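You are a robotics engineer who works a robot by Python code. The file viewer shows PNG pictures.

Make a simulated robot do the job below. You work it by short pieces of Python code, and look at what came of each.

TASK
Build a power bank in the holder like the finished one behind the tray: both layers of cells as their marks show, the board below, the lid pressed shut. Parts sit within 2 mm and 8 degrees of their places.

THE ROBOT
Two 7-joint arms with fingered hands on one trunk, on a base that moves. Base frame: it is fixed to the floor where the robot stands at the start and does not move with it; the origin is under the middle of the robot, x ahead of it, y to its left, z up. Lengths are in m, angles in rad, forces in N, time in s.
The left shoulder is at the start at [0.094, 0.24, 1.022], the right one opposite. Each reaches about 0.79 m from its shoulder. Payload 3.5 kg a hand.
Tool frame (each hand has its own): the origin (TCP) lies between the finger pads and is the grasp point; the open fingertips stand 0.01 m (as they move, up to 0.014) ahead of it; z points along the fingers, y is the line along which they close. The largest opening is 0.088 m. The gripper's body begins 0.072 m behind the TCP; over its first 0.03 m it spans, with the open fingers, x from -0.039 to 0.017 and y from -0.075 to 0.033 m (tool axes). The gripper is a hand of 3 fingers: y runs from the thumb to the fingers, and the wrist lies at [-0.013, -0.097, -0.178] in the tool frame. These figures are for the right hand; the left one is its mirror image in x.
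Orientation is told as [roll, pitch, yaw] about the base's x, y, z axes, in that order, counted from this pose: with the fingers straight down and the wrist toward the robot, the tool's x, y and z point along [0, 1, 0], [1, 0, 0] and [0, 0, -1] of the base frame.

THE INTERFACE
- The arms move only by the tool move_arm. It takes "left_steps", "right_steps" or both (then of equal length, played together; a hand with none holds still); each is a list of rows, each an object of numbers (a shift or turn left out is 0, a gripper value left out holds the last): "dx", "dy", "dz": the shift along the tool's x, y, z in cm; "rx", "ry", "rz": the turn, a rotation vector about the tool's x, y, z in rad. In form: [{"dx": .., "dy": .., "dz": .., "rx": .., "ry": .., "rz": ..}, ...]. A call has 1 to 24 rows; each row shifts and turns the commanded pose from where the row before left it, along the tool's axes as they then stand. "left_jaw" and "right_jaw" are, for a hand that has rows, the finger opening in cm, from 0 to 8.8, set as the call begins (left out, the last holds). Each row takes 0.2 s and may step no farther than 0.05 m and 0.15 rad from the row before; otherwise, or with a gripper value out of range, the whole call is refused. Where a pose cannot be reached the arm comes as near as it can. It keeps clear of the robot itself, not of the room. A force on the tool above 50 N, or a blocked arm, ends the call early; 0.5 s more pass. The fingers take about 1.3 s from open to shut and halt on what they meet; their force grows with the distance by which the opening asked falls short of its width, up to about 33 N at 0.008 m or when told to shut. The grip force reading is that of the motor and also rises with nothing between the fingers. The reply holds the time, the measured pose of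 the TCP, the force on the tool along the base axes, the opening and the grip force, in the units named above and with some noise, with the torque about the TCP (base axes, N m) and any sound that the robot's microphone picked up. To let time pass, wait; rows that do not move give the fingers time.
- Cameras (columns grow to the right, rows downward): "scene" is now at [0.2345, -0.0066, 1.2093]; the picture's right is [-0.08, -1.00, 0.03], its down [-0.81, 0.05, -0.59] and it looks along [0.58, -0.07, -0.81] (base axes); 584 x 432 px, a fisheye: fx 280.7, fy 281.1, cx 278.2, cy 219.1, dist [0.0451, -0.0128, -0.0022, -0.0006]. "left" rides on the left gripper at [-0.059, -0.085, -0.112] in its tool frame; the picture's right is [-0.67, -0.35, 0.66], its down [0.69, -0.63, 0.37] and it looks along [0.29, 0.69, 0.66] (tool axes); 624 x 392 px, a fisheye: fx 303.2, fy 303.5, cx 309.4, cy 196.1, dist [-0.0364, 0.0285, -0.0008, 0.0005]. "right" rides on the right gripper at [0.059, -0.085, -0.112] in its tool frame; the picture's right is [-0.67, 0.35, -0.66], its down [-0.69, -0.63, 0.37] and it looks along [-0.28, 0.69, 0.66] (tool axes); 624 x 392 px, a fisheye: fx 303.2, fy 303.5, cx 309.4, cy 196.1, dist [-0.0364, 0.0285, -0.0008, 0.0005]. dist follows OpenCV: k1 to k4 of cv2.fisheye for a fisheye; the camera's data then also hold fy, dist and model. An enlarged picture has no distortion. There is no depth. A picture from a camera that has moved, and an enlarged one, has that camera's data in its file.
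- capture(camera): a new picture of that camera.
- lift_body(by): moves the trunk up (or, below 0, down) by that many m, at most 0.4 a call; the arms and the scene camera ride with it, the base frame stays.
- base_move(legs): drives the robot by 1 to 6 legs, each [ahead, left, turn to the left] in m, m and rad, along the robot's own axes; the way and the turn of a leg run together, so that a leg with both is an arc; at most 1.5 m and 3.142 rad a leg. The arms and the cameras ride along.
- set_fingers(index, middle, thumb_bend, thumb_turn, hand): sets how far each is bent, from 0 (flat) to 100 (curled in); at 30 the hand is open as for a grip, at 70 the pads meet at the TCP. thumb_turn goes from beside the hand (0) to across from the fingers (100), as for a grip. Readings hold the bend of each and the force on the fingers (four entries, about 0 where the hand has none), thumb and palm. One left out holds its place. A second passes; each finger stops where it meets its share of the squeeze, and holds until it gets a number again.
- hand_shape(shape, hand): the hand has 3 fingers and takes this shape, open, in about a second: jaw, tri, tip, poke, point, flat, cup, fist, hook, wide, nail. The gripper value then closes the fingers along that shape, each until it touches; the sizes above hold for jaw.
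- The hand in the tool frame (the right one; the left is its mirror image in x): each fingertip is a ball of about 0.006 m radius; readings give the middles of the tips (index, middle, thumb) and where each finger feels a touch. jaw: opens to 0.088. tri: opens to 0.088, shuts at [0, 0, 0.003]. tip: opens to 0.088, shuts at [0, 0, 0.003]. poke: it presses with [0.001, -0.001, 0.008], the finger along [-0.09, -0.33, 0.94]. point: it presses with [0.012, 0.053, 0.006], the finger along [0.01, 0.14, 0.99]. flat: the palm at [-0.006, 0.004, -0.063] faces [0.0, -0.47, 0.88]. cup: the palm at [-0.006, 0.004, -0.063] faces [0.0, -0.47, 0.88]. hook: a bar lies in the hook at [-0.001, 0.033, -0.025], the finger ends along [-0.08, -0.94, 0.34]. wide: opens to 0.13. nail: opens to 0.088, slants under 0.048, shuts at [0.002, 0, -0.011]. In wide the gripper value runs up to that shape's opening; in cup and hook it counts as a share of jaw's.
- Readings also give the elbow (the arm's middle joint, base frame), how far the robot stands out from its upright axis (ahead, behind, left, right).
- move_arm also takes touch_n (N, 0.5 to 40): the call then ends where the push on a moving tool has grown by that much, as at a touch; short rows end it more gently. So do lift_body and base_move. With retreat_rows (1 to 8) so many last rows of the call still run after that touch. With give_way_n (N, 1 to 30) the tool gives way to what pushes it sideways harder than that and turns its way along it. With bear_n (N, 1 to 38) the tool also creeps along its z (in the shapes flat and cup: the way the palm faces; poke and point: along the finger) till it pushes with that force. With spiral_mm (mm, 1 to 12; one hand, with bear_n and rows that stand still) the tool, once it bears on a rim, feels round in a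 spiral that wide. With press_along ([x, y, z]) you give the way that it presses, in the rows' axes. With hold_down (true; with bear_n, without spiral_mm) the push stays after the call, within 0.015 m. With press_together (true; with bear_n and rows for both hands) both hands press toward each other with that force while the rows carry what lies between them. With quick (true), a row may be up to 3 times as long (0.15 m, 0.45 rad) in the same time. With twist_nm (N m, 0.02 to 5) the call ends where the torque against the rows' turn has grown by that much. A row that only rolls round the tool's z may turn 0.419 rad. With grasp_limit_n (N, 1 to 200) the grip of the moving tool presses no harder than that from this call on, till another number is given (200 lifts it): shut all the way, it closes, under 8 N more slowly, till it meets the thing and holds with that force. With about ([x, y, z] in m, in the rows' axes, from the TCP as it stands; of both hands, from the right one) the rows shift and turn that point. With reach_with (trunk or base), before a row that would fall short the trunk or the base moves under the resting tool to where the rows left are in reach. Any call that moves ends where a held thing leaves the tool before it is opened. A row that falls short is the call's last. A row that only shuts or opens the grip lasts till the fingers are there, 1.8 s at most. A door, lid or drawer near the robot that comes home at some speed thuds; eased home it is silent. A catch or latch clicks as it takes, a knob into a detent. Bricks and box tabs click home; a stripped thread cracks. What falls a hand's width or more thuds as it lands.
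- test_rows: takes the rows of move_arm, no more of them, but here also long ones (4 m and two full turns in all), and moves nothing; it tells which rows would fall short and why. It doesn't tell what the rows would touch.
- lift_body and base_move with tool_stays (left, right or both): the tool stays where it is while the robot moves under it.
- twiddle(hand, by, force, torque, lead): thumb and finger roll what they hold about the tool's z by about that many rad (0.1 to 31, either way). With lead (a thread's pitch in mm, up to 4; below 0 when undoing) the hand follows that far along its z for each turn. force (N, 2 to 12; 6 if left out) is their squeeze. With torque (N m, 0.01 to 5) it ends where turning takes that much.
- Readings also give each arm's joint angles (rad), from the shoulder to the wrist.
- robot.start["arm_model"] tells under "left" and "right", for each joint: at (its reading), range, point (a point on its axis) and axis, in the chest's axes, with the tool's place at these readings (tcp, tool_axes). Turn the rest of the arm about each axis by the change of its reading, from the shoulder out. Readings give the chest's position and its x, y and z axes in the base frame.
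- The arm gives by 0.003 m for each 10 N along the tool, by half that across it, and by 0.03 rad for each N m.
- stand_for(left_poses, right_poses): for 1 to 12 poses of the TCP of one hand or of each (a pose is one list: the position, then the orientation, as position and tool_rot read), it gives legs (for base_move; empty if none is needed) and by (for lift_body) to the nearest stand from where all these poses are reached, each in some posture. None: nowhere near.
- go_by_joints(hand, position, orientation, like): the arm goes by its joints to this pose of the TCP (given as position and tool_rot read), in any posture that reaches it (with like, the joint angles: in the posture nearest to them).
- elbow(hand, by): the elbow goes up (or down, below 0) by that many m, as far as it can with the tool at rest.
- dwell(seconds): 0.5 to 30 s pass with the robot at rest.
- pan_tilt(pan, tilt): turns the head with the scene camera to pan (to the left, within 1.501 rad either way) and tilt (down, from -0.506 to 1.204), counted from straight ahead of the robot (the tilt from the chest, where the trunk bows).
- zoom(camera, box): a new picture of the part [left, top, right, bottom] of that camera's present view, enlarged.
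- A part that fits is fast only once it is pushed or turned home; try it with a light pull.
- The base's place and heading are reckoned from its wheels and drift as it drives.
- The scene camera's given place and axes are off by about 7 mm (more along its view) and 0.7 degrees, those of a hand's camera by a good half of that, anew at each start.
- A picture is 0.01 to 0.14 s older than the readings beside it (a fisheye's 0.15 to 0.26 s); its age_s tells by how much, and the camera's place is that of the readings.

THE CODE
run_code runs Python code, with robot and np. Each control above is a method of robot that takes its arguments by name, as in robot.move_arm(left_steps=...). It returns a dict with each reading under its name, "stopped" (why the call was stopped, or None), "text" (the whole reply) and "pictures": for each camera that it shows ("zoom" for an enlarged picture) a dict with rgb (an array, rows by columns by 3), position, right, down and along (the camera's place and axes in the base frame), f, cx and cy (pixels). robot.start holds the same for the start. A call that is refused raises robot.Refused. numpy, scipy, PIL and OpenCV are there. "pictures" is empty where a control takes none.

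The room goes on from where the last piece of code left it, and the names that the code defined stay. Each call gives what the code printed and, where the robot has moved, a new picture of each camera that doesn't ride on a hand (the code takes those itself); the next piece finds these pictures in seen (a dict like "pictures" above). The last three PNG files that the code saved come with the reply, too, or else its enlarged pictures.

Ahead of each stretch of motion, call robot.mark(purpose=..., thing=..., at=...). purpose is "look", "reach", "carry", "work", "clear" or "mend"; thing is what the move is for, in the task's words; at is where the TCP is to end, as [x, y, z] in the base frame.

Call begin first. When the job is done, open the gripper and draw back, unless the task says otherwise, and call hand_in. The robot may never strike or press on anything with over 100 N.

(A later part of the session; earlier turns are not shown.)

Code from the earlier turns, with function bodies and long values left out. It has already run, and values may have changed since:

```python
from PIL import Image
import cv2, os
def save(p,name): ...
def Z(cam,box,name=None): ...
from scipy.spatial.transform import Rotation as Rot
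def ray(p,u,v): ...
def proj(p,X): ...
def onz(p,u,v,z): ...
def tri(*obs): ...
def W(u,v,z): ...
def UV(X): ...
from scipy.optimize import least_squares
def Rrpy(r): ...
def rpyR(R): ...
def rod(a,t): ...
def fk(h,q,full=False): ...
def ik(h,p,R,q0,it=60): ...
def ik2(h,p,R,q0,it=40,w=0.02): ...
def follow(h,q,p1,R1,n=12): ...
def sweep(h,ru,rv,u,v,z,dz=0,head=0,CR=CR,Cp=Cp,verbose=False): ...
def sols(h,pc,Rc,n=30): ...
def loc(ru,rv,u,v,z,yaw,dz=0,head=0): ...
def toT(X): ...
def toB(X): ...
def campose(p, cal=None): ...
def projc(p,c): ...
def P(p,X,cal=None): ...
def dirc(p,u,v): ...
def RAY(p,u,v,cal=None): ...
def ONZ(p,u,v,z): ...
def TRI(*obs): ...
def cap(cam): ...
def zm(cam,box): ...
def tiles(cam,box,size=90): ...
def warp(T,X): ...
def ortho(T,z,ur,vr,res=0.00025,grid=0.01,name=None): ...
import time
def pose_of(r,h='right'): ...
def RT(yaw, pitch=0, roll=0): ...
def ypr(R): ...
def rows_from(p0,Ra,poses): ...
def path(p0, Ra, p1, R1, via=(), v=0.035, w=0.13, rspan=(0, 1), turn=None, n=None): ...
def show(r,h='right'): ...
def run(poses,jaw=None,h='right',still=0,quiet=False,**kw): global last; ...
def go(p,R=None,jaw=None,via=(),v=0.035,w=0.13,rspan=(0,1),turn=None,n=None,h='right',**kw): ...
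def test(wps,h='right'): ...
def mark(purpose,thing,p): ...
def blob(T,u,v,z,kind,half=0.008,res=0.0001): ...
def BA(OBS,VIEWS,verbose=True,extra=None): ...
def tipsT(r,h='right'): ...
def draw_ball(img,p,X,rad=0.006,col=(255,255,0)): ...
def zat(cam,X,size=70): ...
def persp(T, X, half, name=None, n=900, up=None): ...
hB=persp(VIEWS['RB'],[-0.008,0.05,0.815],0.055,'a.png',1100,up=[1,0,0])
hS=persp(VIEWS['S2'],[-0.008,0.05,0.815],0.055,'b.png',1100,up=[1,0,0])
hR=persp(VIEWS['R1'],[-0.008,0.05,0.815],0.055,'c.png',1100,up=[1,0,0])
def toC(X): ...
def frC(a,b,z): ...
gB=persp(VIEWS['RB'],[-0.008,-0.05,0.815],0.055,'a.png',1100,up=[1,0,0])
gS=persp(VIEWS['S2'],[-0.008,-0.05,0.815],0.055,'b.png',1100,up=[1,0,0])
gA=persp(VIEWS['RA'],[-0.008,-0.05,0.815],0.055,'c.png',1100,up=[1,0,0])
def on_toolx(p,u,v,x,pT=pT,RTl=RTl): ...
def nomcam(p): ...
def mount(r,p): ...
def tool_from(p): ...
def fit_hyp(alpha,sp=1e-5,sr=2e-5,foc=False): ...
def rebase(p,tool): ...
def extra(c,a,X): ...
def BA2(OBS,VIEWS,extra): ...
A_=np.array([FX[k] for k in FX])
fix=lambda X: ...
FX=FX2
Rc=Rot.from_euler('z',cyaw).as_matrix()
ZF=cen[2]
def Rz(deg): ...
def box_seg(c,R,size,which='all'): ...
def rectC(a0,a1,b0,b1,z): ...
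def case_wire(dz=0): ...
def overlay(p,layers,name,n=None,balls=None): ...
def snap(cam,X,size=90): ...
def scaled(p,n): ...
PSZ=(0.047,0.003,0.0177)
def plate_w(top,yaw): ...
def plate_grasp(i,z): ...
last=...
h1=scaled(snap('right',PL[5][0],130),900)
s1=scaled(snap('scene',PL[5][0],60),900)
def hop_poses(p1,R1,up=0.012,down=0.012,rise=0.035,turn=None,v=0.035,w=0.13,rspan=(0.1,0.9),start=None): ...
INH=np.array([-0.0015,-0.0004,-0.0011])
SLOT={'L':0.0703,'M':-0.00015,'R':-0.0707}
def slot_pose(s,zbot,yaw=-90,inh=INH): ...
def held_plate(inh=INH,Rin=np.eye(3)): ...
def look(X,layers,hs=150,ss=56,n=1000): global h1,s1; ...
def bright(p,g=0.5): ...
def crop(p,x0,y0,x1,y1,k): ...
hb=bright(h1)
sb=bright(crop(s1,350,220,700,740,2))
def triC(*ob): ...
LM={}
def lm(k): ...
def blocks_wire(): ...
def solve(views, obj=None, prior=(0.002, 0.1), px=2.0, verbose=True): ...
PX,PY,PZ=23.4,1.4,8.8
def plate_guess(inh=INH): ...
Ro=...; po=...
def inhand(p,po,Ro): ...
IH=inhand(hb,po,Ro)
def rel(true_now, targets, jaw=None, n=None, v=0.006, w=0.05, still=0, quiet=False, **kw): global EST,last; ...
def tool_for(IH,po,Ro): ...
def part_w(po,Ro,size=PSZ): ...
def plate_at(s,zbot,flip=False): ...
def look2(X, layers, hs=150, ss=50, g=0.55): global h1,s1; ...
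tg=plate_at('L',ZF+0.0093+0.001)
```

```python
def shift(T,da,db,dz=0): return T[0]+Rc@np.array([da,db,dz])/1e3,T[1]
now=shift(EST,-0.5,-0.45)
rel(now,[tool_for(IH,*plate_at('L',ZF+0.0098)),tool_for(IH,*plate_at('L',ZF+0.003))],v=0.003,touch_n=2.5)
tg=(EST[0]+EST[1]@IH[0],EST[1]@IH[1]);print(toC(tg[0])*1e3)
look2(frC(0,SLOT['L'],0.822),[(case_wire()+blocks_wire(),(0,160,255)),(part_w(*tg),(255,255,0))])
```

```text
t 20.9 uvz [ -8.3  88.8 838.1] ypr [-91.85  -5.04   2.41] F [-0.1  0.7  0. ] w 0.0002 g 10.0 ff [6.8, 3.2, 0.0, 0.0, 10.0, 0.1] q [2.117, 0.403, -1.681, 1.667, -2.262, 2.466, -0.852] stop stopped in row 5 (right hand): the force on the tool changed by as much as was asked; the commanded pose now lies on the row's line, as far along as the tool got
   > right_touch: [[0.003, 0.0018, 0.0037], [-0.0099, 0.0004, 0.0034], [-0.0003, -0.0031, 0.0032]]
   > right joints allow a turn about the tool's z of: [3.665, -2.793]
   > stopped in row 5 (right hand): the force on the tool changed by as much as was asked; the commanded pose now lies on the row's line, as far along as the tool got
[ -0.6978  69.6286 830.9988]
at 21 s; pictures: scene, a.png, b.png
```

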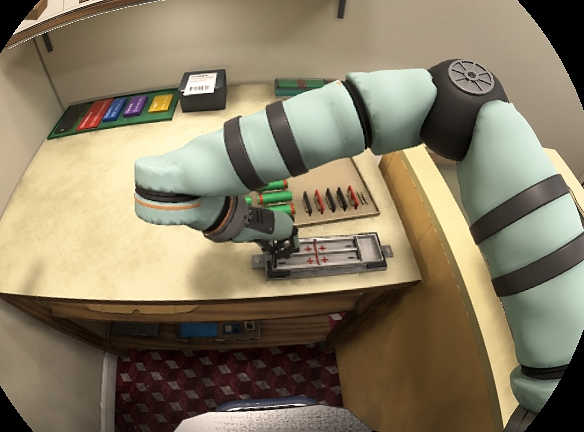

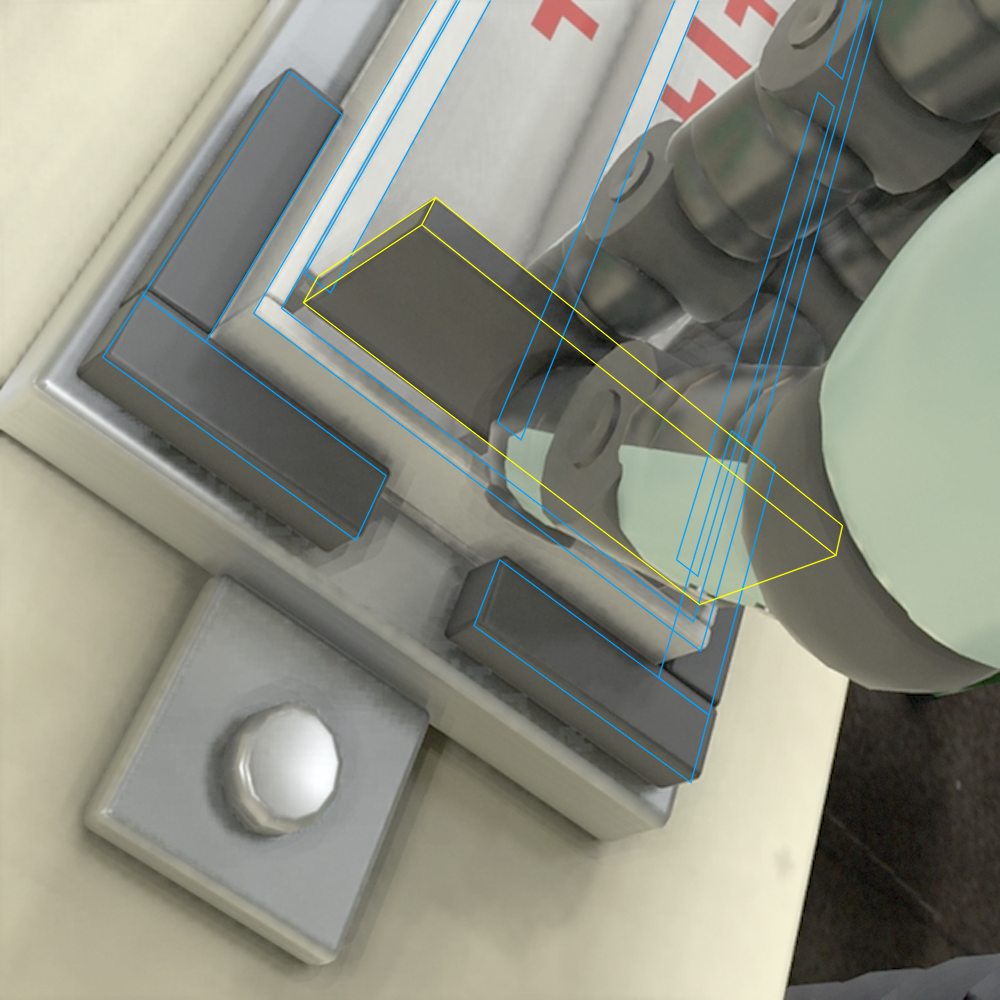

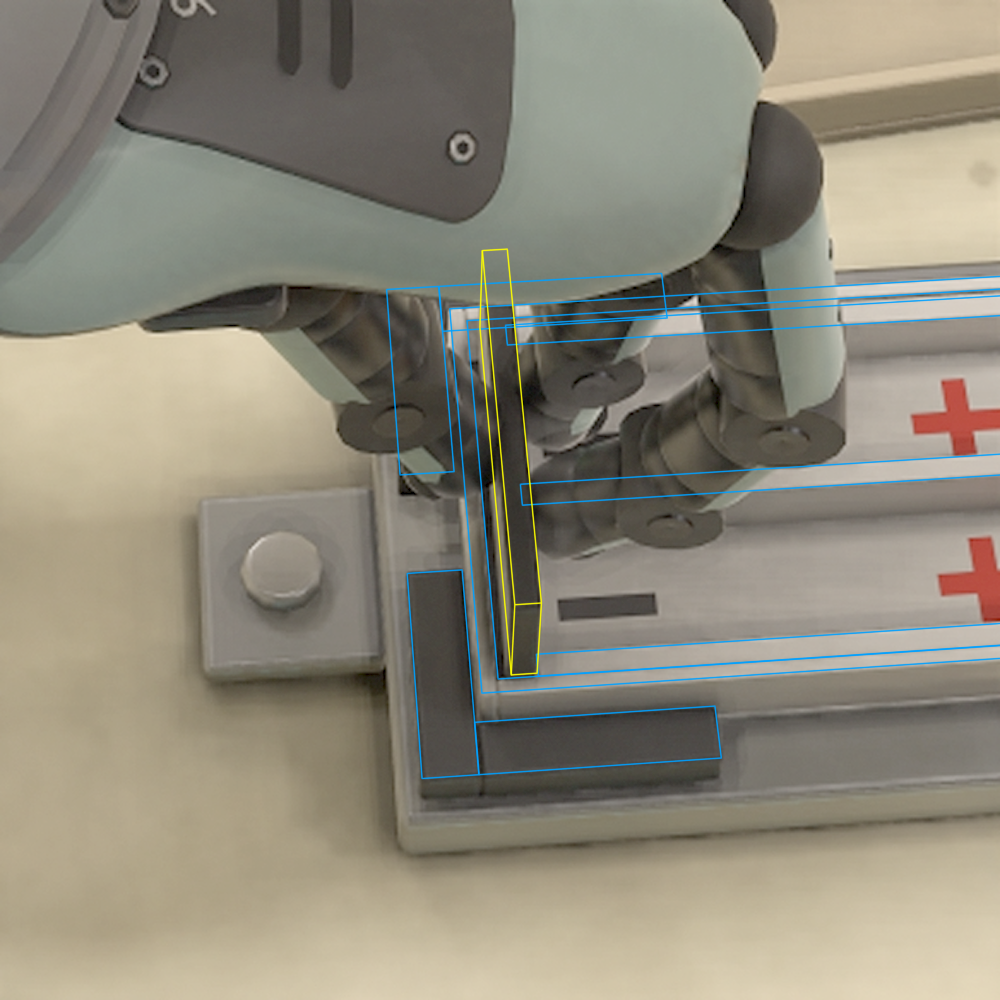

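```python
e1=bright(scaled(snap('right',frC(0.022,SLOT['L'],0.822),40),800),0.6);save(e1,'a.png')
e2=bright(scaled(snap('scene',frC(-0.022,SLOT['L'],0.822),16),800),0.6);save(e2,'b.png')
e3=bright(scaled(snap('right',frC(-0.022,SLOT['L'],0.822),40),800),0.6);save(e3,'c.png')
```

```text
at 21 s; pictures: a.png, b.png, c.png
```

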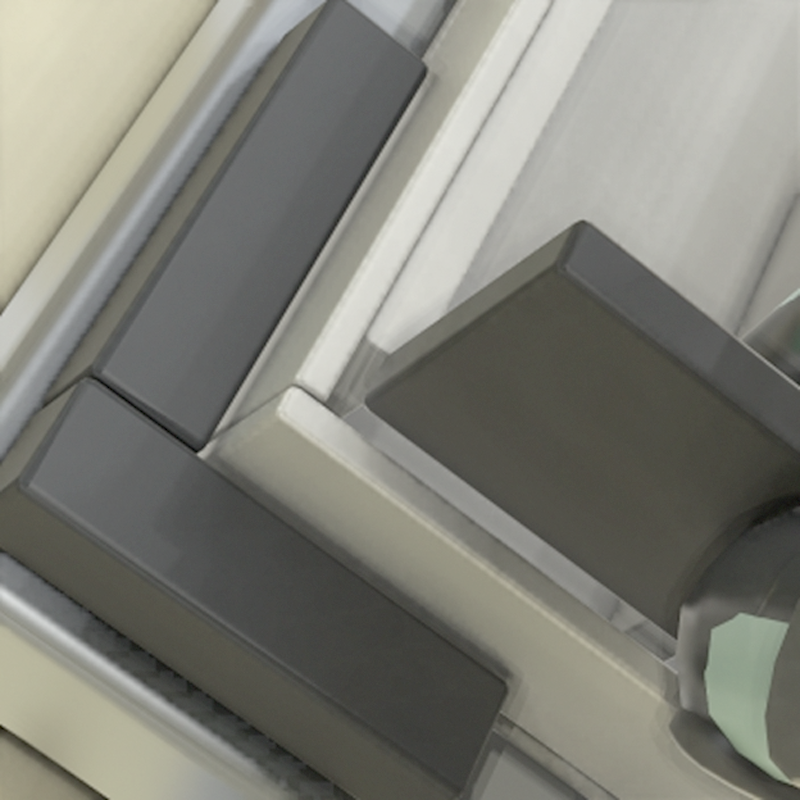

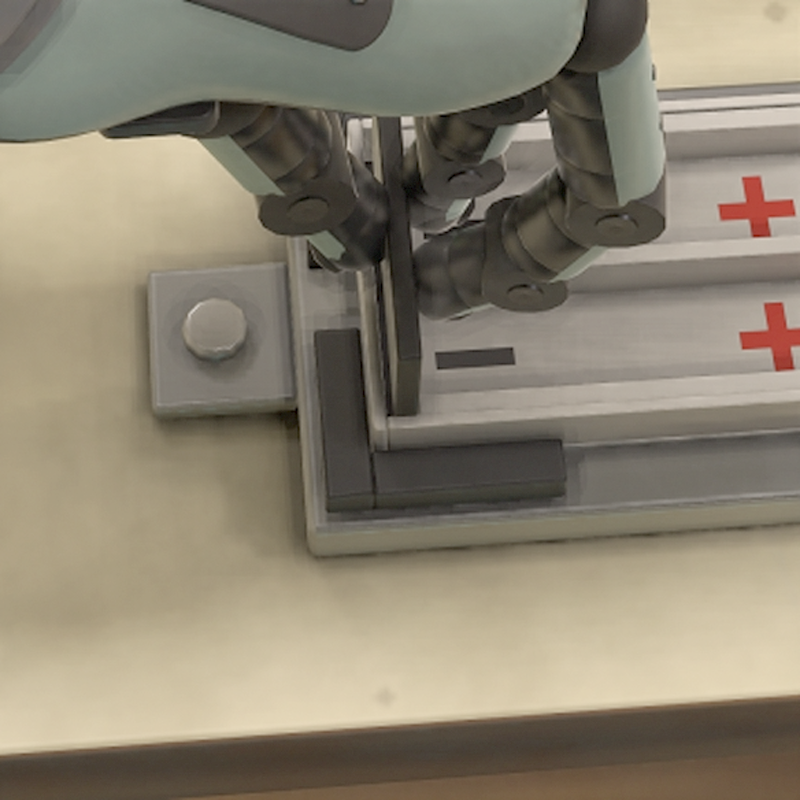

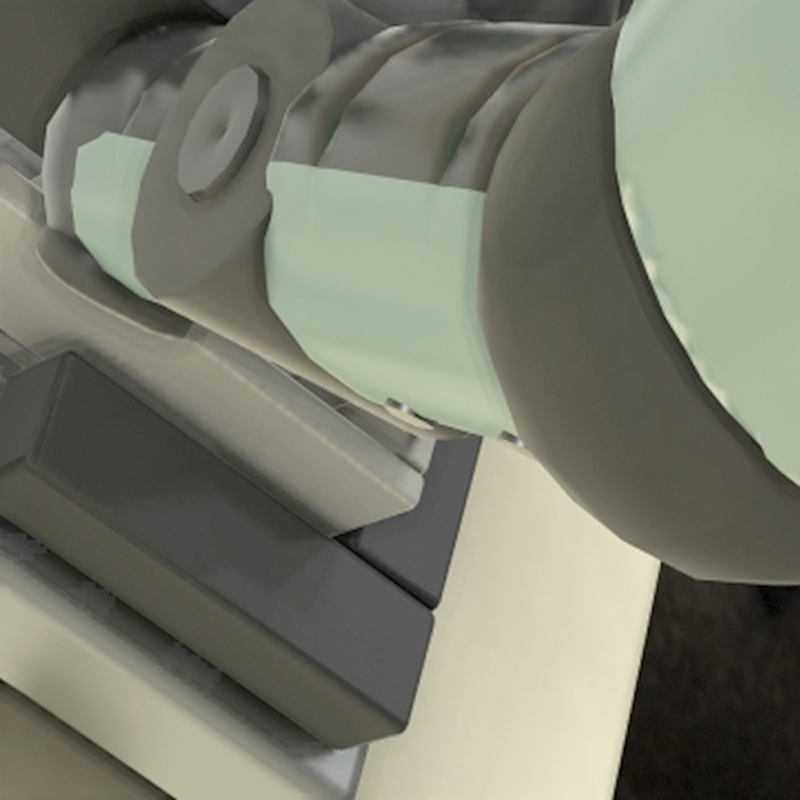

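```python
mark('mend','black contact plate',slot_pose('L',ZF+0.001)[0])
now=EST
rel(now,[shift(now,0.8,0.4,0.6),shift(now,0.8,0.4,-6.5)],v=0.003,touch_n=2.5)
tg=(EST[0]+EST[1]@IH[0],EST[1]@IH[1]);print(toC(tg[0])*1e3)
look2(frC(0,SLOT['L'],0.822),[(case_wire()+blocks_wire(),(0,160,255)),(part_w(*tg),(255,255,0))])
```

```text
t 22.4 uvz [ -6.   88.5 831. ] ypr [-91.85  -5.04   2.46] F [ 0.5 -0.1 -0.6] w 0.0002 g 9.7 ff [7.7, 2.8, 0.0, 0.0, 10.5, 0.1] q [2.105, 0.394, -1.686, 1.656, -2.267, 2.454, -0.846] stop None
   > right_touch: [[0.0039, 0.0012, 0.0036], [-0.01, 0.0009, 0.0029], [-0.0005, -0.0029, 0.0031]]
   > right joints allow a turn about the tool's z of: [3.665, -2.793]
[  0.1022  70.0286 824.4988]
at 22 s; pictures: scene, a.png, b.png
```

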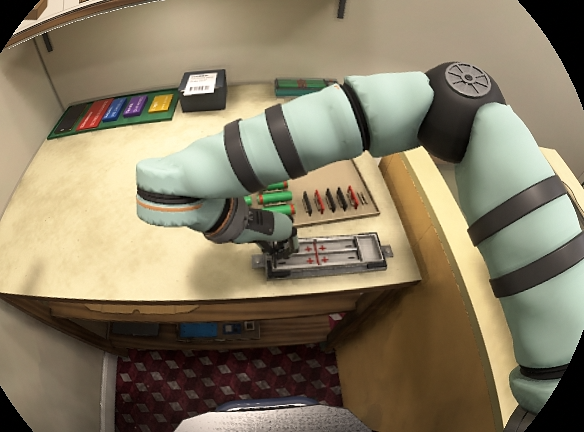

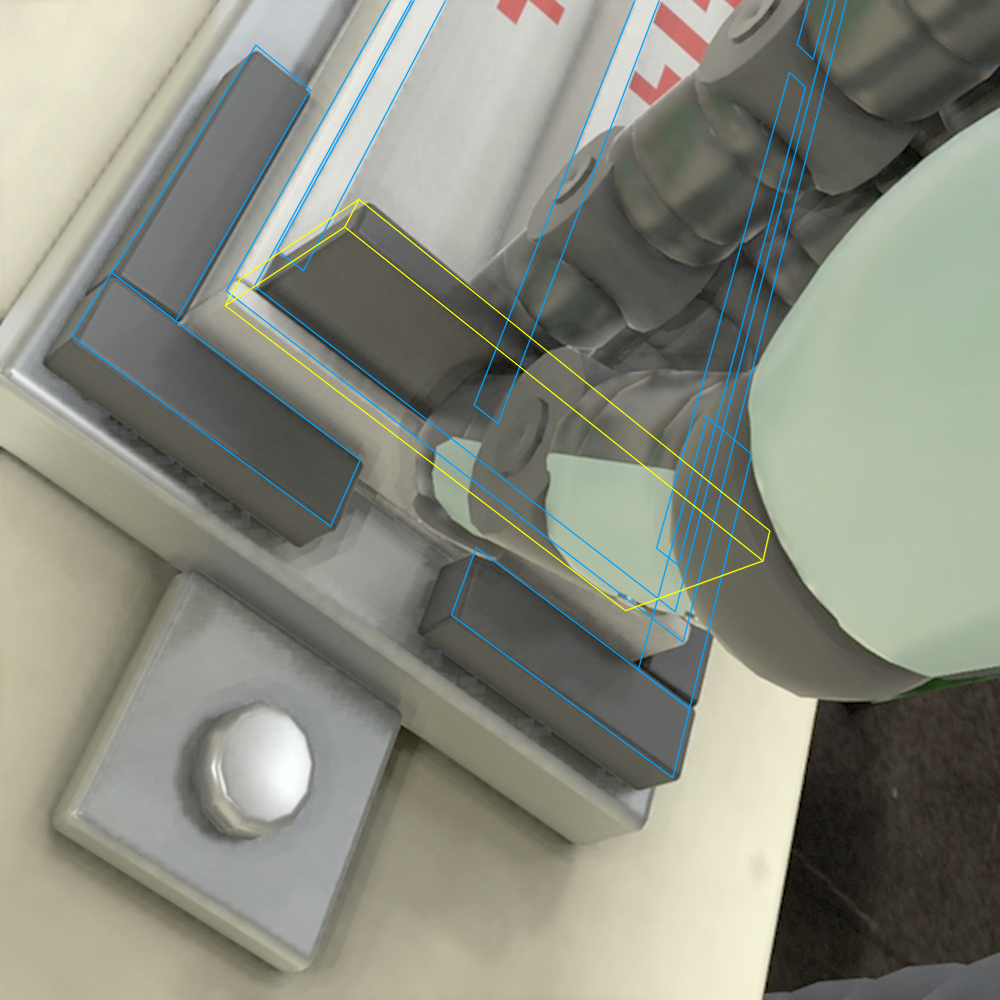

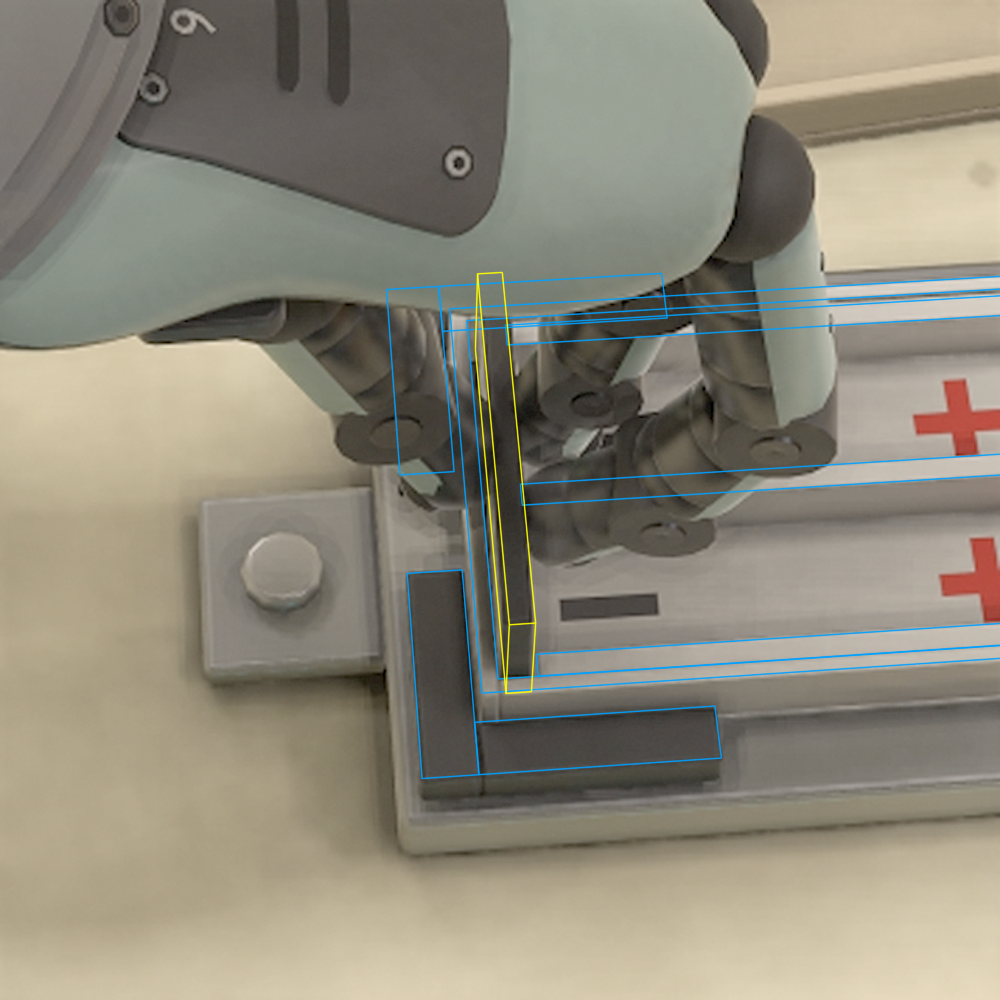

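```python
mark('carry','black contact plate',shift(EST,0,0,-3)[0])
rel(EST,[shift(EST,0,0,-3.0)],v=0.002,touch_n=2.5)
mark('clear','black contact plate',shift(EST,0,0,15)[0])
last=robot.move_arm(right_steps=[dict(dx=0.)],right_jaw=0.9);show(last);print(last['right_fingertips'])
tg=plate_at('L',ZF)
look2(frC(0,SLOT['L'],0.822),[(case_wire()+blocks_wire(),(0,160,255)),(part_w(*tg),(255,255,0))])
```

```text
t 23.7 uvz [ -6.6  88.3 830. ] ypr [-91.85  -5.04   2.46] F [ 0.6 -0.   2.1] w 0.0002 g 10.0 ff [9.0, 2.4, 0.0, 0.0, 10.5, 0.0] q [2.101, 0.393, -1.688, 1.656, -2.267, 2.452, -0.843] stop stopped in row 3 (right hand): the force on the tool changed by as much as was asked; the commanded pose now lies on the row's line, as far along as the tool got
   > right_touch: [[0.0018, 0.0019, 0.0036], [-0.0094, 0.001, 0.0037], [-0.0007, -0.0022, 0.0033]]
   > right joints allow a turn about the tool's z of: [3.665, -2.793]
   > stopped in row 3 (right hand): the force on the tool changed by as much as was asked; the commanded pose now lies on the row's line, as far along as the tool got
t 25.0 uvz [ -5.9  89.2 828.9] ypr [-91.79  -5.04   2.52] F [3.3 0.3 0.4] w 0.009 g 0.1 ff [3.8, 0.1, 0.0, 0.0, 0.1, 0.0] q [2.101, 0.393, -1.688, 1.656, -2.269, 2.45, -0.841] stop None
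   > left_mean force: [0.14, 0.07, -0.11]
   > right_mean force: [1.02, 1.27, 0.84]
   > right_touch: [[-0.0023, 0.0098, 0.0077], -, -]
   > right joints allow a turn about the tool's z of: [3.665, -2.793]
[[0.0015, 0.01, 0.002], [-0.0093, 0.0112, 0.0039], [-0.001, -0.0121, 0.0027]]
at 25 s; pictures: scene, a.png, b.png
```

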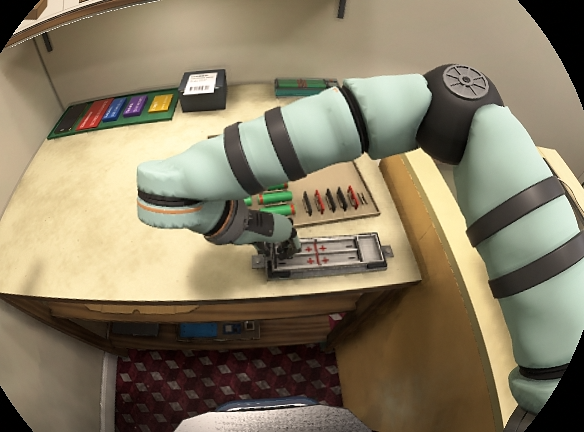

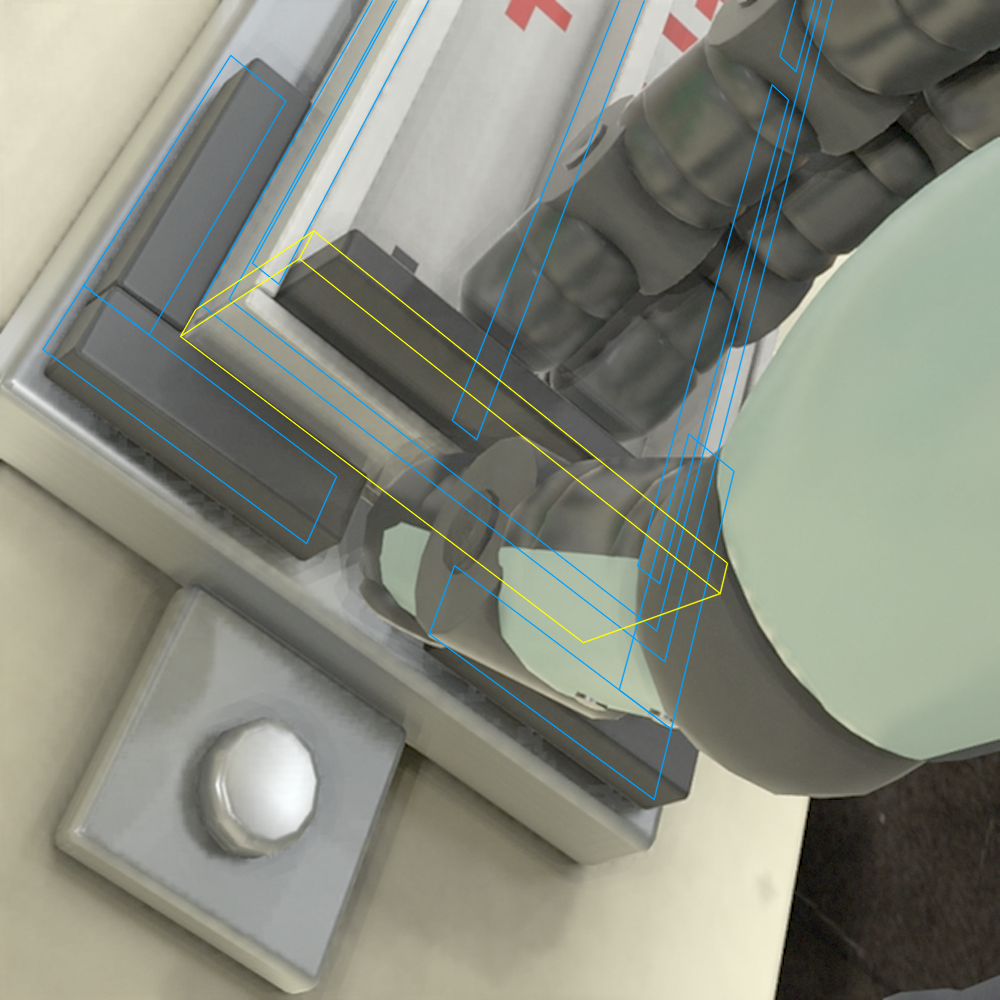

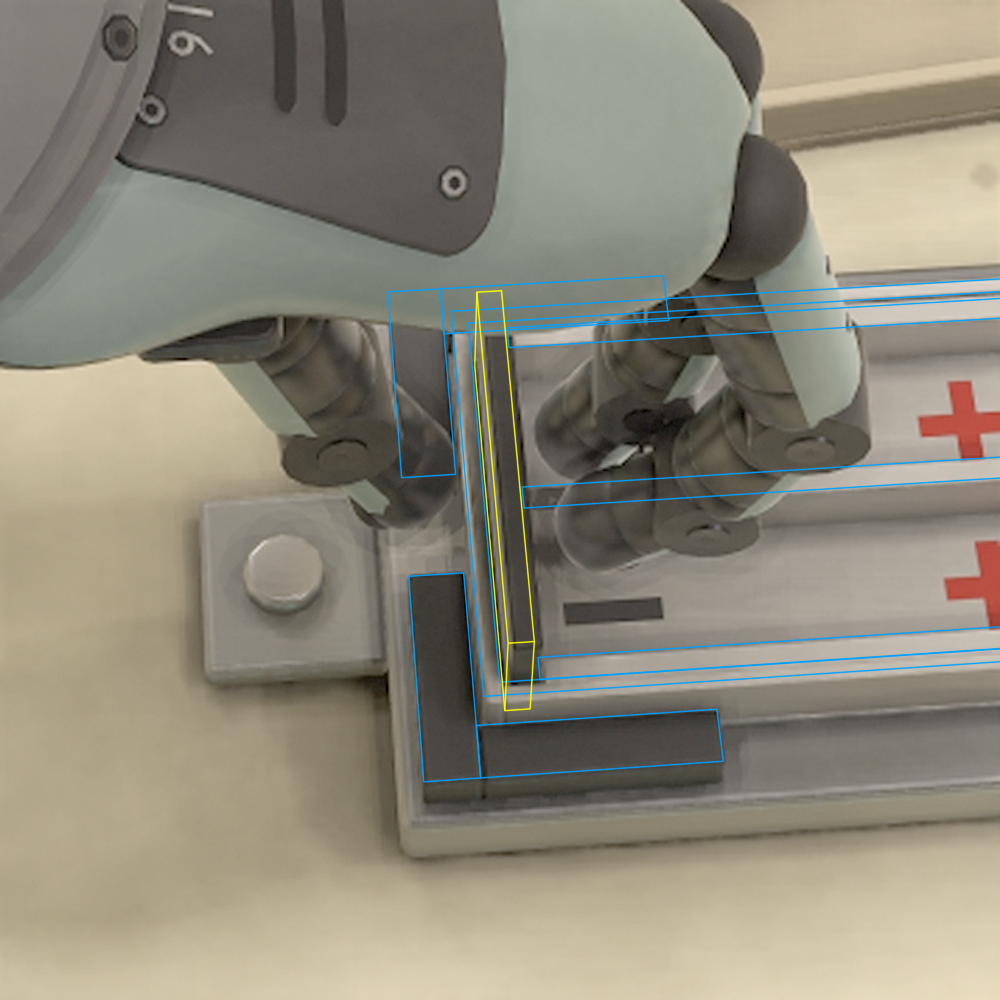

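```python
I3=np.eye(3)
def B_(a0,a1,b0,b1,z0,z1): return ('box',np.array([(a0+a1)/2,(b0+b1)/2,(z0+z1)/2])/1e3,np.array([abs(a1-a0),abs(b1-b0),abs(z1-z0)])/2e3)
def CYL(c,r,hl,rings=()): return ('cyl',np.array(c)/1e3,(r/1e3,hl/1e3,[x/1e3 for x in rings]))
def inner_geo(z0=0):
    G=[]
    for b0,b1 in((2.4,67.9),(-68.27,-2.7)):
        for a0,a1 in((-1.55,1.3),(20.75,23.6),(-24.0,-21.2)): G.append(B_(a0,a1,b0,b1,z0,z0+8.5))
    G.append(B_(-24.2,23.9,-74.73,-73.17,z0,z0+8.9))
    for a in(11.1,-11.1):
        for b in(58.4,-58.4): G.append(B_(a-1.5,a+1.5,b-6,b+6,z0,z0+0.05))
        for b in(12.13,-12.13): G+=[B_(a-1.5,a+1.5,b-6,b+6,z0,z0+0.05),B_(a-6,a+6,b-1.5,b+1.5,z0,z0+0.05)]
    return G
G_CASE=[B_(24.1,25.95,-107.9,72.65,-2,9.3),B_(-26.05,-24.3,-107.9,72.65,-2,9.3),B_(-26.05,25.95,72.65,74.65,-2,9.3),B_(-26.05,25.95,-109.85,-107.9,-2,9.3)]+inner_geo()+[B_(-26,25.9,-109.8,74.6,-2,-0.01)]
G_HOLD=[]
for ab,ai,ae in((33.15,26.55,6.6),(-33.3,-26.7,-6.8)):
    for bb,bi,bl in((82.05,75.45,47.15),(-117.2,-110.6,-82.5)): G_HOLD+=[B_(ae,ab,bi,bb,-2,3),B_(ai,ab,bl,bi,-2,3)]
G_PLATE=[B_(-23.55,23.55,-1.5,1.5,-8.85,8.85)]
class Body:
    def __init__(s,name,geo,p,R,sig=None,use=True): s.name,s.geo,s.p,s.R,s.sig,s.use=name,geo,np.array(p,float),np.array(R,float),sig,use
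    def copy(s): return Body(s.name,s.geo,s.p,s.R,s.sig,s.use)
def samples(b,o,step=0.001):
    oc=b.R.T@(o-b.p);Xs,Ts=[],[]
    def seg(a,c):
        L=np.linalg.norm(c-a)
        if L<0.0012: return
        n=max(2,int(L/step));t=np.linspace(0.0004/L,1-0.0004/L,n)[:,None];Xs.append(a+(c-a)*t);Ts.append(np.tile((c-a)/L,(n,1)))
    for kind,c,h in b.geo:
        if kind=='box':
            for ax in range(3):
                j,k=(ax+1)%3,(ax+2)%3
                for sj in(-1,1):
                    for sk in(-1,1):
                        if (oc[j]-c[j])*sj>h[j] or (oc[k]-c[k])*sk>h[k]:
                            a=c.copy();a[j]+=sj*h[j];a[k]+=sk*h[k];e=a.copy();a[ax]-=h[ax];e[ax]+=h[ax];seg(a,e)
        else:
            r,hl,rings=h;d=oc-c;D=np.hypot(d[0],d[2]);ph=np.arctan2(d[2],d[0]);dp=np.arccos(r/D)
            for sg in(-1,1):
                q=c+r*np.array([np.cos(ph+sg*dp),0,np.sin(ph+sg*dp)]);seg(q-[0,hl-0.001,0],q+[0,hl-0.001,0])
            for y in list(rings)+[-hl,hl]:
                rr=r if y in rings else r-0.0003
                full=(y not in rings) and d[1]*np.sign(y)>hl
                t=np.linspace(0,2*np.pi,56,endpoint=False) if full else np.linspace(ph-dp*.92,ph+dp*.92,26)
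                Xs.append(c+np.stack([rr*np.cos(t),0*t+y,rr*np.sin(t)],1));Ts.append(np.stack([-np.sin(t),0*t,np.cos(t)],1))
    return np.concatenate(Xs),np.concatenate(Ts)
def hidden(X,o,bodies,caps=()):
    hid=np.zeros(len(X),bool);D=o-X;L=np.linalg.norm(D,axis=1);D=D/L[:,None]
    for b in bodies:
        Xl=(X-b.p)@b.R;Dl=D@b.R
        for kind,c,h in b.geo:
            if kind=='box':
                hh=np.maximum(h-0.00006,1e-6)
                if h.min()<0.0001: continue
                with np.errstate(divide='ignore',invalid='ignore'): t1=(c-hh-Xl)/Dl;t2=(c+hh-Xl)/Dl
                tn=np.minimum(t1,t2).max(1);tf=np.maximum(t1,t2).min(1);hid|=(tf>np.maximum(tn,0)+1e-5)
            else:
                r,hl,_=h;r-=0.0004;hl-=0.0001;Y=Xl-c;a=Dl[:,0]**2+Dl[:,2]**2;bq=Y[:,0]*Dl[:,0]+Y[:,2]*Dl[:,2];di=bq**2-a*(Y[:,0]**2+Y[:,2]**2-r*r);sq=np.sqrt(np.maximum(di,0))
                with np.errstate(divide='ignore',invalid='ignore'): u1=(-hl-Y[:,1])/Dl[:,1];u2=(hl-Y[:,1])/Dl[:,1]
                tn=np.maximum((-bq-sq)/a,np.minimum(u1,u2));tf=np.minimum((-bq+sq)/a,np.maximum(u1,u2));hid|=(di>0)&(tf>np.maximum(tn,0)+1e-5)
    for c,r in caps:
        t=((c-X)*D).sum(1);hid|=(t>-0.3*r)&(np.linalg.norm(c-X-t[:,None]*D,axis=1)<r)
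    return hid
def hand_balls(tool,tips):
    pt,Rt=tool;i,m,t=np.array(tips);out=[]
    chains=[([i,i+[0,.0073,-.0123],[0.009,0.024+0.45*i[1],-.027],[0.012,.033,-.055]],[.007,.009,.010,.011]),([m,m+[0,.0115,-.010],[-0.012,.030+0.45*m[1],-.027],[-.014,.033,-.055]],[.007,.009,.010,.011]),
            ([t,t+[0,-.0085,-.018],[0,-.022+0.7*t[1],-.036],[0,-.028+0.4*t[1],-.052],[0,-.03,-.075]],[.008,.0095,.012,.017,.02]),([[0,.02,-.07],[-.005,-.03,-.09],[-.008,-.06,-.125]],[.025,.034,.042])]
    for pts,rs in chains:
        for k in range(len(pts)-1):
            for s in np.linspace(0,1,5): out.append((pt+Rt@(np.array(pts[k])*(1-s)+np.array(pts[k+1])*s),rs[k]*(1-s)+rs[k+1]*s))
    return out
def prep(p):
    if 'gx' not in p:
        im=cv2.GaussianBlur(p['rgb'].astype(np.float32),(0,0),1.2)
        p['gx']=cv2.Sobel(im,cv2.CV_32F,1,0)/8;p['gy']=cv2.Sobel(im,cv2.CV_32F,0,1)/8
def gradn(p,uv,nr):
    mx=uv[...,0].astype(np.float32);my=uv[...,1].astype(np.float32)
    g=cv2.remap(p['gx'],mx,my,cv2.INTER_LINEAR)*nr[:,None,0:1]+cv2.remap(p['gy'],mx,my,cv2.INTER_LINEAR)*nr[:,None,1:2]
    t=cv2.remap(p['gx'],mx,my,cv2.INTER_LINEAR)*-nr[:,None,1:2]+cv2.remap(p['gy'],mx,my,cv2.INTER_LINEAR)*nr[:,None,0:1]
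    return np.maximum(np.linalg.norm(g,axis=2)-np.linalg.norm(t,axis=2),0)
def edge_pts(p,b,bodies,caps,step=0.001):
    o,R=campose(p);Xl,Tl=samples(b,o,step);X=Xl@b.R.T+b.p;uv=P(p,X);h,w=p['rgb'].shape[:2]
    ok=(uv[:,0]>8)&(uv[:,1]>8)&(uv[:,0]<w-8)&(uv[:,1]<h-8)&((X-o)@R[:,2]>0.02);Xl,Tl,X,uv=Xl[ok],Tl[ok],X[ok],uv[ok]
    ok=~hidden(X,o,bodies,caps);Xl,Tl,X,uv=Xl[ok],Tl[ok],X[ok],uv[ok]
    t=P(p,X+1e-4*Tl@b.R.T)-uv;t/=np.linalg.norm(t,axis=1)[:,None]+1e-12
    return Xl,uv,np.stack([-t[:,1],t[:,0]],1),p['f']/np.linalg.norm(X-o,axis=1)/1e3
def coarse(p,bs,bodies,caps,mm=3.0):
    # the picture shift that best lays these bodies' edges on the picture's edges
    prep(p);E=[edge_pts(p,b,bodies,caps,0.0015) for b in bs];E=[e for e in E if len(e[0])]
    if not E: return None
    uv,nr,sc=[np.concatenate([e[k] for e in E]) for k in(1,2,3)];s=np.median(sc)
    g=np.arange(-mm*s,mm*s+.1,max(1.2,s*0.12));S=np.stack(np.meshgrid(g,g),-1).reshape(-1,2)
    sc_=np.sqrt(np.minimum(gradn(p,uv[:,None]+S[None],nr),8)).mean(0)*(1-0.12*(S**2).sum(1)/(mm*s)**2)
    k=sc_.argmax();return S[k],s,len(uv),sc_[k]
def efit(views,bodies,tool=None,tips=None,held=(),cam_mm=3.0,obj_mm=3.0,verbose=True,radii=(0.9,0.6,0.45,0.35,0.3)):
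    # fits the cameras' small errors and the poses of all bodies with a sig to the pictures' edges
    tips=last['right_fingertips'] if tips is None else tips
    tool=[p['tool'] for p in views if 'tool' in p][0] if tool is None else tool
    free=[b for b in bodies if b.sig is not None];base=[(b.p.copy(),b.R.copy()) for b in free]
    for p in views: p.pop('adj',None);prep(p)
    cam0=[campose(p) for p in views];n=len(views);x=np.zeros(6*(n+len(free)));hi=[i for i,p in enumerate(views) if 'tool' in p]
    def state(x):
        C=[];tt=tool;dT=(np.zeros(3),I3)
        if hi: a=x[6*hi[0]:6*hi[0]+6];dT=(a[:3],Rot.from_rotvec(a[3:]).as_matrix());tt=(tool[0]+dT[0],dT[1]@tool[1])
        for i,p in enumerate(views):
            o,R=cam0[i]
            if 'tool' in p: C.append((tool[0]+dT[1]@(o-tool[0])+dT[0],dT[1]@R))
            else: a=x[6*i:6*i+6];C.append((o+a[:3],Rot.from_rotvec(a[3:]).as_matrix()@R))
        Bs=[]
        for j,b in enumerate(free):
            a=x[6*(n+j):6*(n+j)+6];p_,R_=base[j][0]+a[:3],Rot.from_rotvec(a[3:]).as_matrix()@base[j][1]
            if b in held: p_,R_=tool[0]+dT[1]@(p_-tool[0])+dT[0],dT[1]@R_
            Bs.append((p_,R_))
        return C,Bs,tt
    def apply(x):
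        C,Bs,tt=state(x)
        for p,(o,R),(o0,R0_) in zip(views,C,cam0):
            p['adj']=np.r_[o-o0,Rot.from_matrix(R@R0_.T).as_rotvec()]
            if 'tool' in p:p['true']=tt
        for b,(p_,R_) in zip(free,Bs): b.p,b.R=p_,R_
        return tt
    sig=np.concatenate([np.r_[[.0013]*3,[.004]*3] if 'tool' in p else np.r_[[.0005]*3,[.0008]*3] for p in views]+[np.array(b.sig,float) for b in free])
    def lsq(M,x):
        def res(x):
            C,Bs,_=state(x);out=[x/sig]
            for i,b,Xl,q,nr,w in M:
                p_,R_=Bs[free.index(b)] if b in free else (b.p,b.R);o,R=C[i]
                out.append(((projc(views[i],(Xl@R_.T+p_-o)@R)-q)*nr).sum(1)*w)
            return np.concatenate(out)
        s=least_squares(res,x,x_scale=sig,max_nfev=8);return s.x,s
    def shifts(i,bs,S,caps):
        M=[]
        for b in bs:
            Xl,uv,nr,sc=edge_pts(views[i],b,bodies,caps,0.003)
            if len(Xl): M.append((i,b,Xl,uv+S,nr,1/(sc*0.5)))
        return M
    caps=hand_balls(tool,tips);fixed=[b for b in bodies if b.use and b not in held];M=[]
    for i,p in enumerate(views):
        c_=coarse(p,fixed,bodies,caps,cam_mm if 'tool' in p else 1.0)
        if c_ is not None: M+=shifts(i,fixed,c_[0],caps)
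    if M: x,_=lsq(M,x)
    tt=apply(x);caps=hand_balls(tt,tips)
    if held:
        M=[]
        for i,p in enumerate(views):
            M+=shifts(i,fixed,0,caps);c_=coarse(p,list(held),bodies,caps,obj_mm)
            if c_ is not None: M+=shifts(i,list(held),c_[0],caps)
        x,_=lsq(M,x);tt=apply(x)
    for rad in radii:
        M=[];caps=hand_balls(tt,tips);st=[]
        for i,p in enumerate(views):
            for b in bodies:
                if not b.use: continue
                Xl,uv,nr,sc=edge_pts(p,b,bodies,caps)
                if not len(Xl): continue
                rd=rad*(1.6 if b in held else 1);t=np.linspace(-1,1,41)[None]*np.maximum(sc*rd,3)[:,None];g=gradn(p,uv[:,None]+t[...,None]*nr[:,None],nr)
                pk=np.zeros_like(g,bool);pk[:,1:-1]=(g[:,1:-1]>=g[:,:-2])&(g[:,1:-1]>g[:,2:])&(g[:,1:-1]>1.0)
                s_=np.where(pk,np.sqrt(np.minimum(g,10))*np.exp(-np.linspace(-1,1,41)**2),0);k=s_.argmax(1);ar=np.arange(len(k));ok=s_[ar,k]>0
                d=t[ar,k];w=np.sqrt(np.minimum(g[ar,k],5)/5/(1+(d/sc/(rd*0.5))**2))/(sc*0.35)
                M.append((i,b,Xl[ok],(uv+d[:,None]*nr)[ok],nr[ok],w[ok]));st.append((p['cam'],b.name,int(ok.sum()),len(ok),round(float(np.median(np.abs(d/sc)[ok])),2) if ok.any() else None))
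        x,s=lsq(M,x);tt=apply(x)
    if verbose:
        print('tool off',(x[6*hi[0]:6*hi[0]+6]*1e3).round(1) if hi else None,'true',(tt[0]*1e3).round(1),ypr(tt[1]).round(2));print('  ',[q for q in st if q[3]>15])
        sd=np.sqrt(np.diag(np.linalg.inv(s.jac.T@s.jac)))
        for j,b in enumerate(free): print('  ',b.name,(toC(b.p)*1e3).round(2),'rpy',np.degrees(Rot.from_matrix(Rc.T@b.R).as_euler('xyz')).round(2),'sd',(sd[6*(n+j):6*(n+j)+3]*1e3).round(2),np.degrees(sd[6*(n+j)+3:6*(n+j)+6]).round(2))
    return tt
def dots(views,bodies,tool,name='a.png',held=(),tips=None,n=760):
    caps=hand_balls(tool,last['right_fingertips'] if tips is None else tips);ims=[]
    for p in views:
        k=n/p['rgb'].shape[0];im=cv2.resize(p['rgb'],None,fx=k,fy=k,interpolation=cv2.INTER_AREA if k<1 else cv2.INTER_CUBIC)
        for b in bodies:
            for q in edge_pts(p,b,bodies,caps,0.001)[1]: cv2.circle(im,tuple((((q+.5)*k-.5)*16).astype(int)),10,(255,255,0) if b in held else (0,120,255),-1,cv2.LINE_AA,4)
        ims.append(im[:n])
    Image.fromarray(np.concatenate(ims,1)).save(name)
C0=frC(0,0,ZF)
holder=Body('holder',G_HOLD,C0,Rc)
CSIG=[.0006,.0006,1e-5,1e-5,1e-5,.004];HSIG=[.002]*3+[.08]*3
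case=Body('case',G_CASE,C0,Rc,CSIG)
pt,Rt=hb['tool'];pl=Body('plate',G_PLATE,pt+Rt@(INH+[0,0,0.00885]),Rt@np.diag([1,-1,-1.]),HSIG)
t0=time.time();tips0=[[0.005,0.0037,0.0041],[-0.0105,0.0047,0.0029],[-0.0003,-0.0066,0.0031]]
tt=efit([hb,sb],[holder,case,pl],held=[pl],tips=tips0);print(time.time()-t0)
dots([hb,sb],[holder,case,pl],tt,held=[pl],tips=tips0,n=900)
```

```text
tool off [-2.4  0.4 -0.6  3.6 -1.  -1.8] true [ -9.7  88.3 840.7] [-89.08   0.09  -0.22]
   [('right', 'holder', 312, 328, 0.06), ('right', 'case', 329, 362, 0.07), ('right', 'plate', 65, 90, 0.05), ('scene', 'holder', 96, 102, 0.14), ('scene', 'case', 269, 305, 0.13), ('scene', 'plate', 73, 108, 0.12)]
   case [  0.19   0.33 812.44] rpy [-0.    0.    0.13] sd [0.1  0.04 0.01] [0.   0.   0.09]
   plate [ -1.4   70.59 832.18] rpy [2.87 4.16 1.5 ] sd [0.11 0.15 0.32] [0.46 0.59 0.27]
1.8884189128875732
at 25 s; pictures: a.png
```

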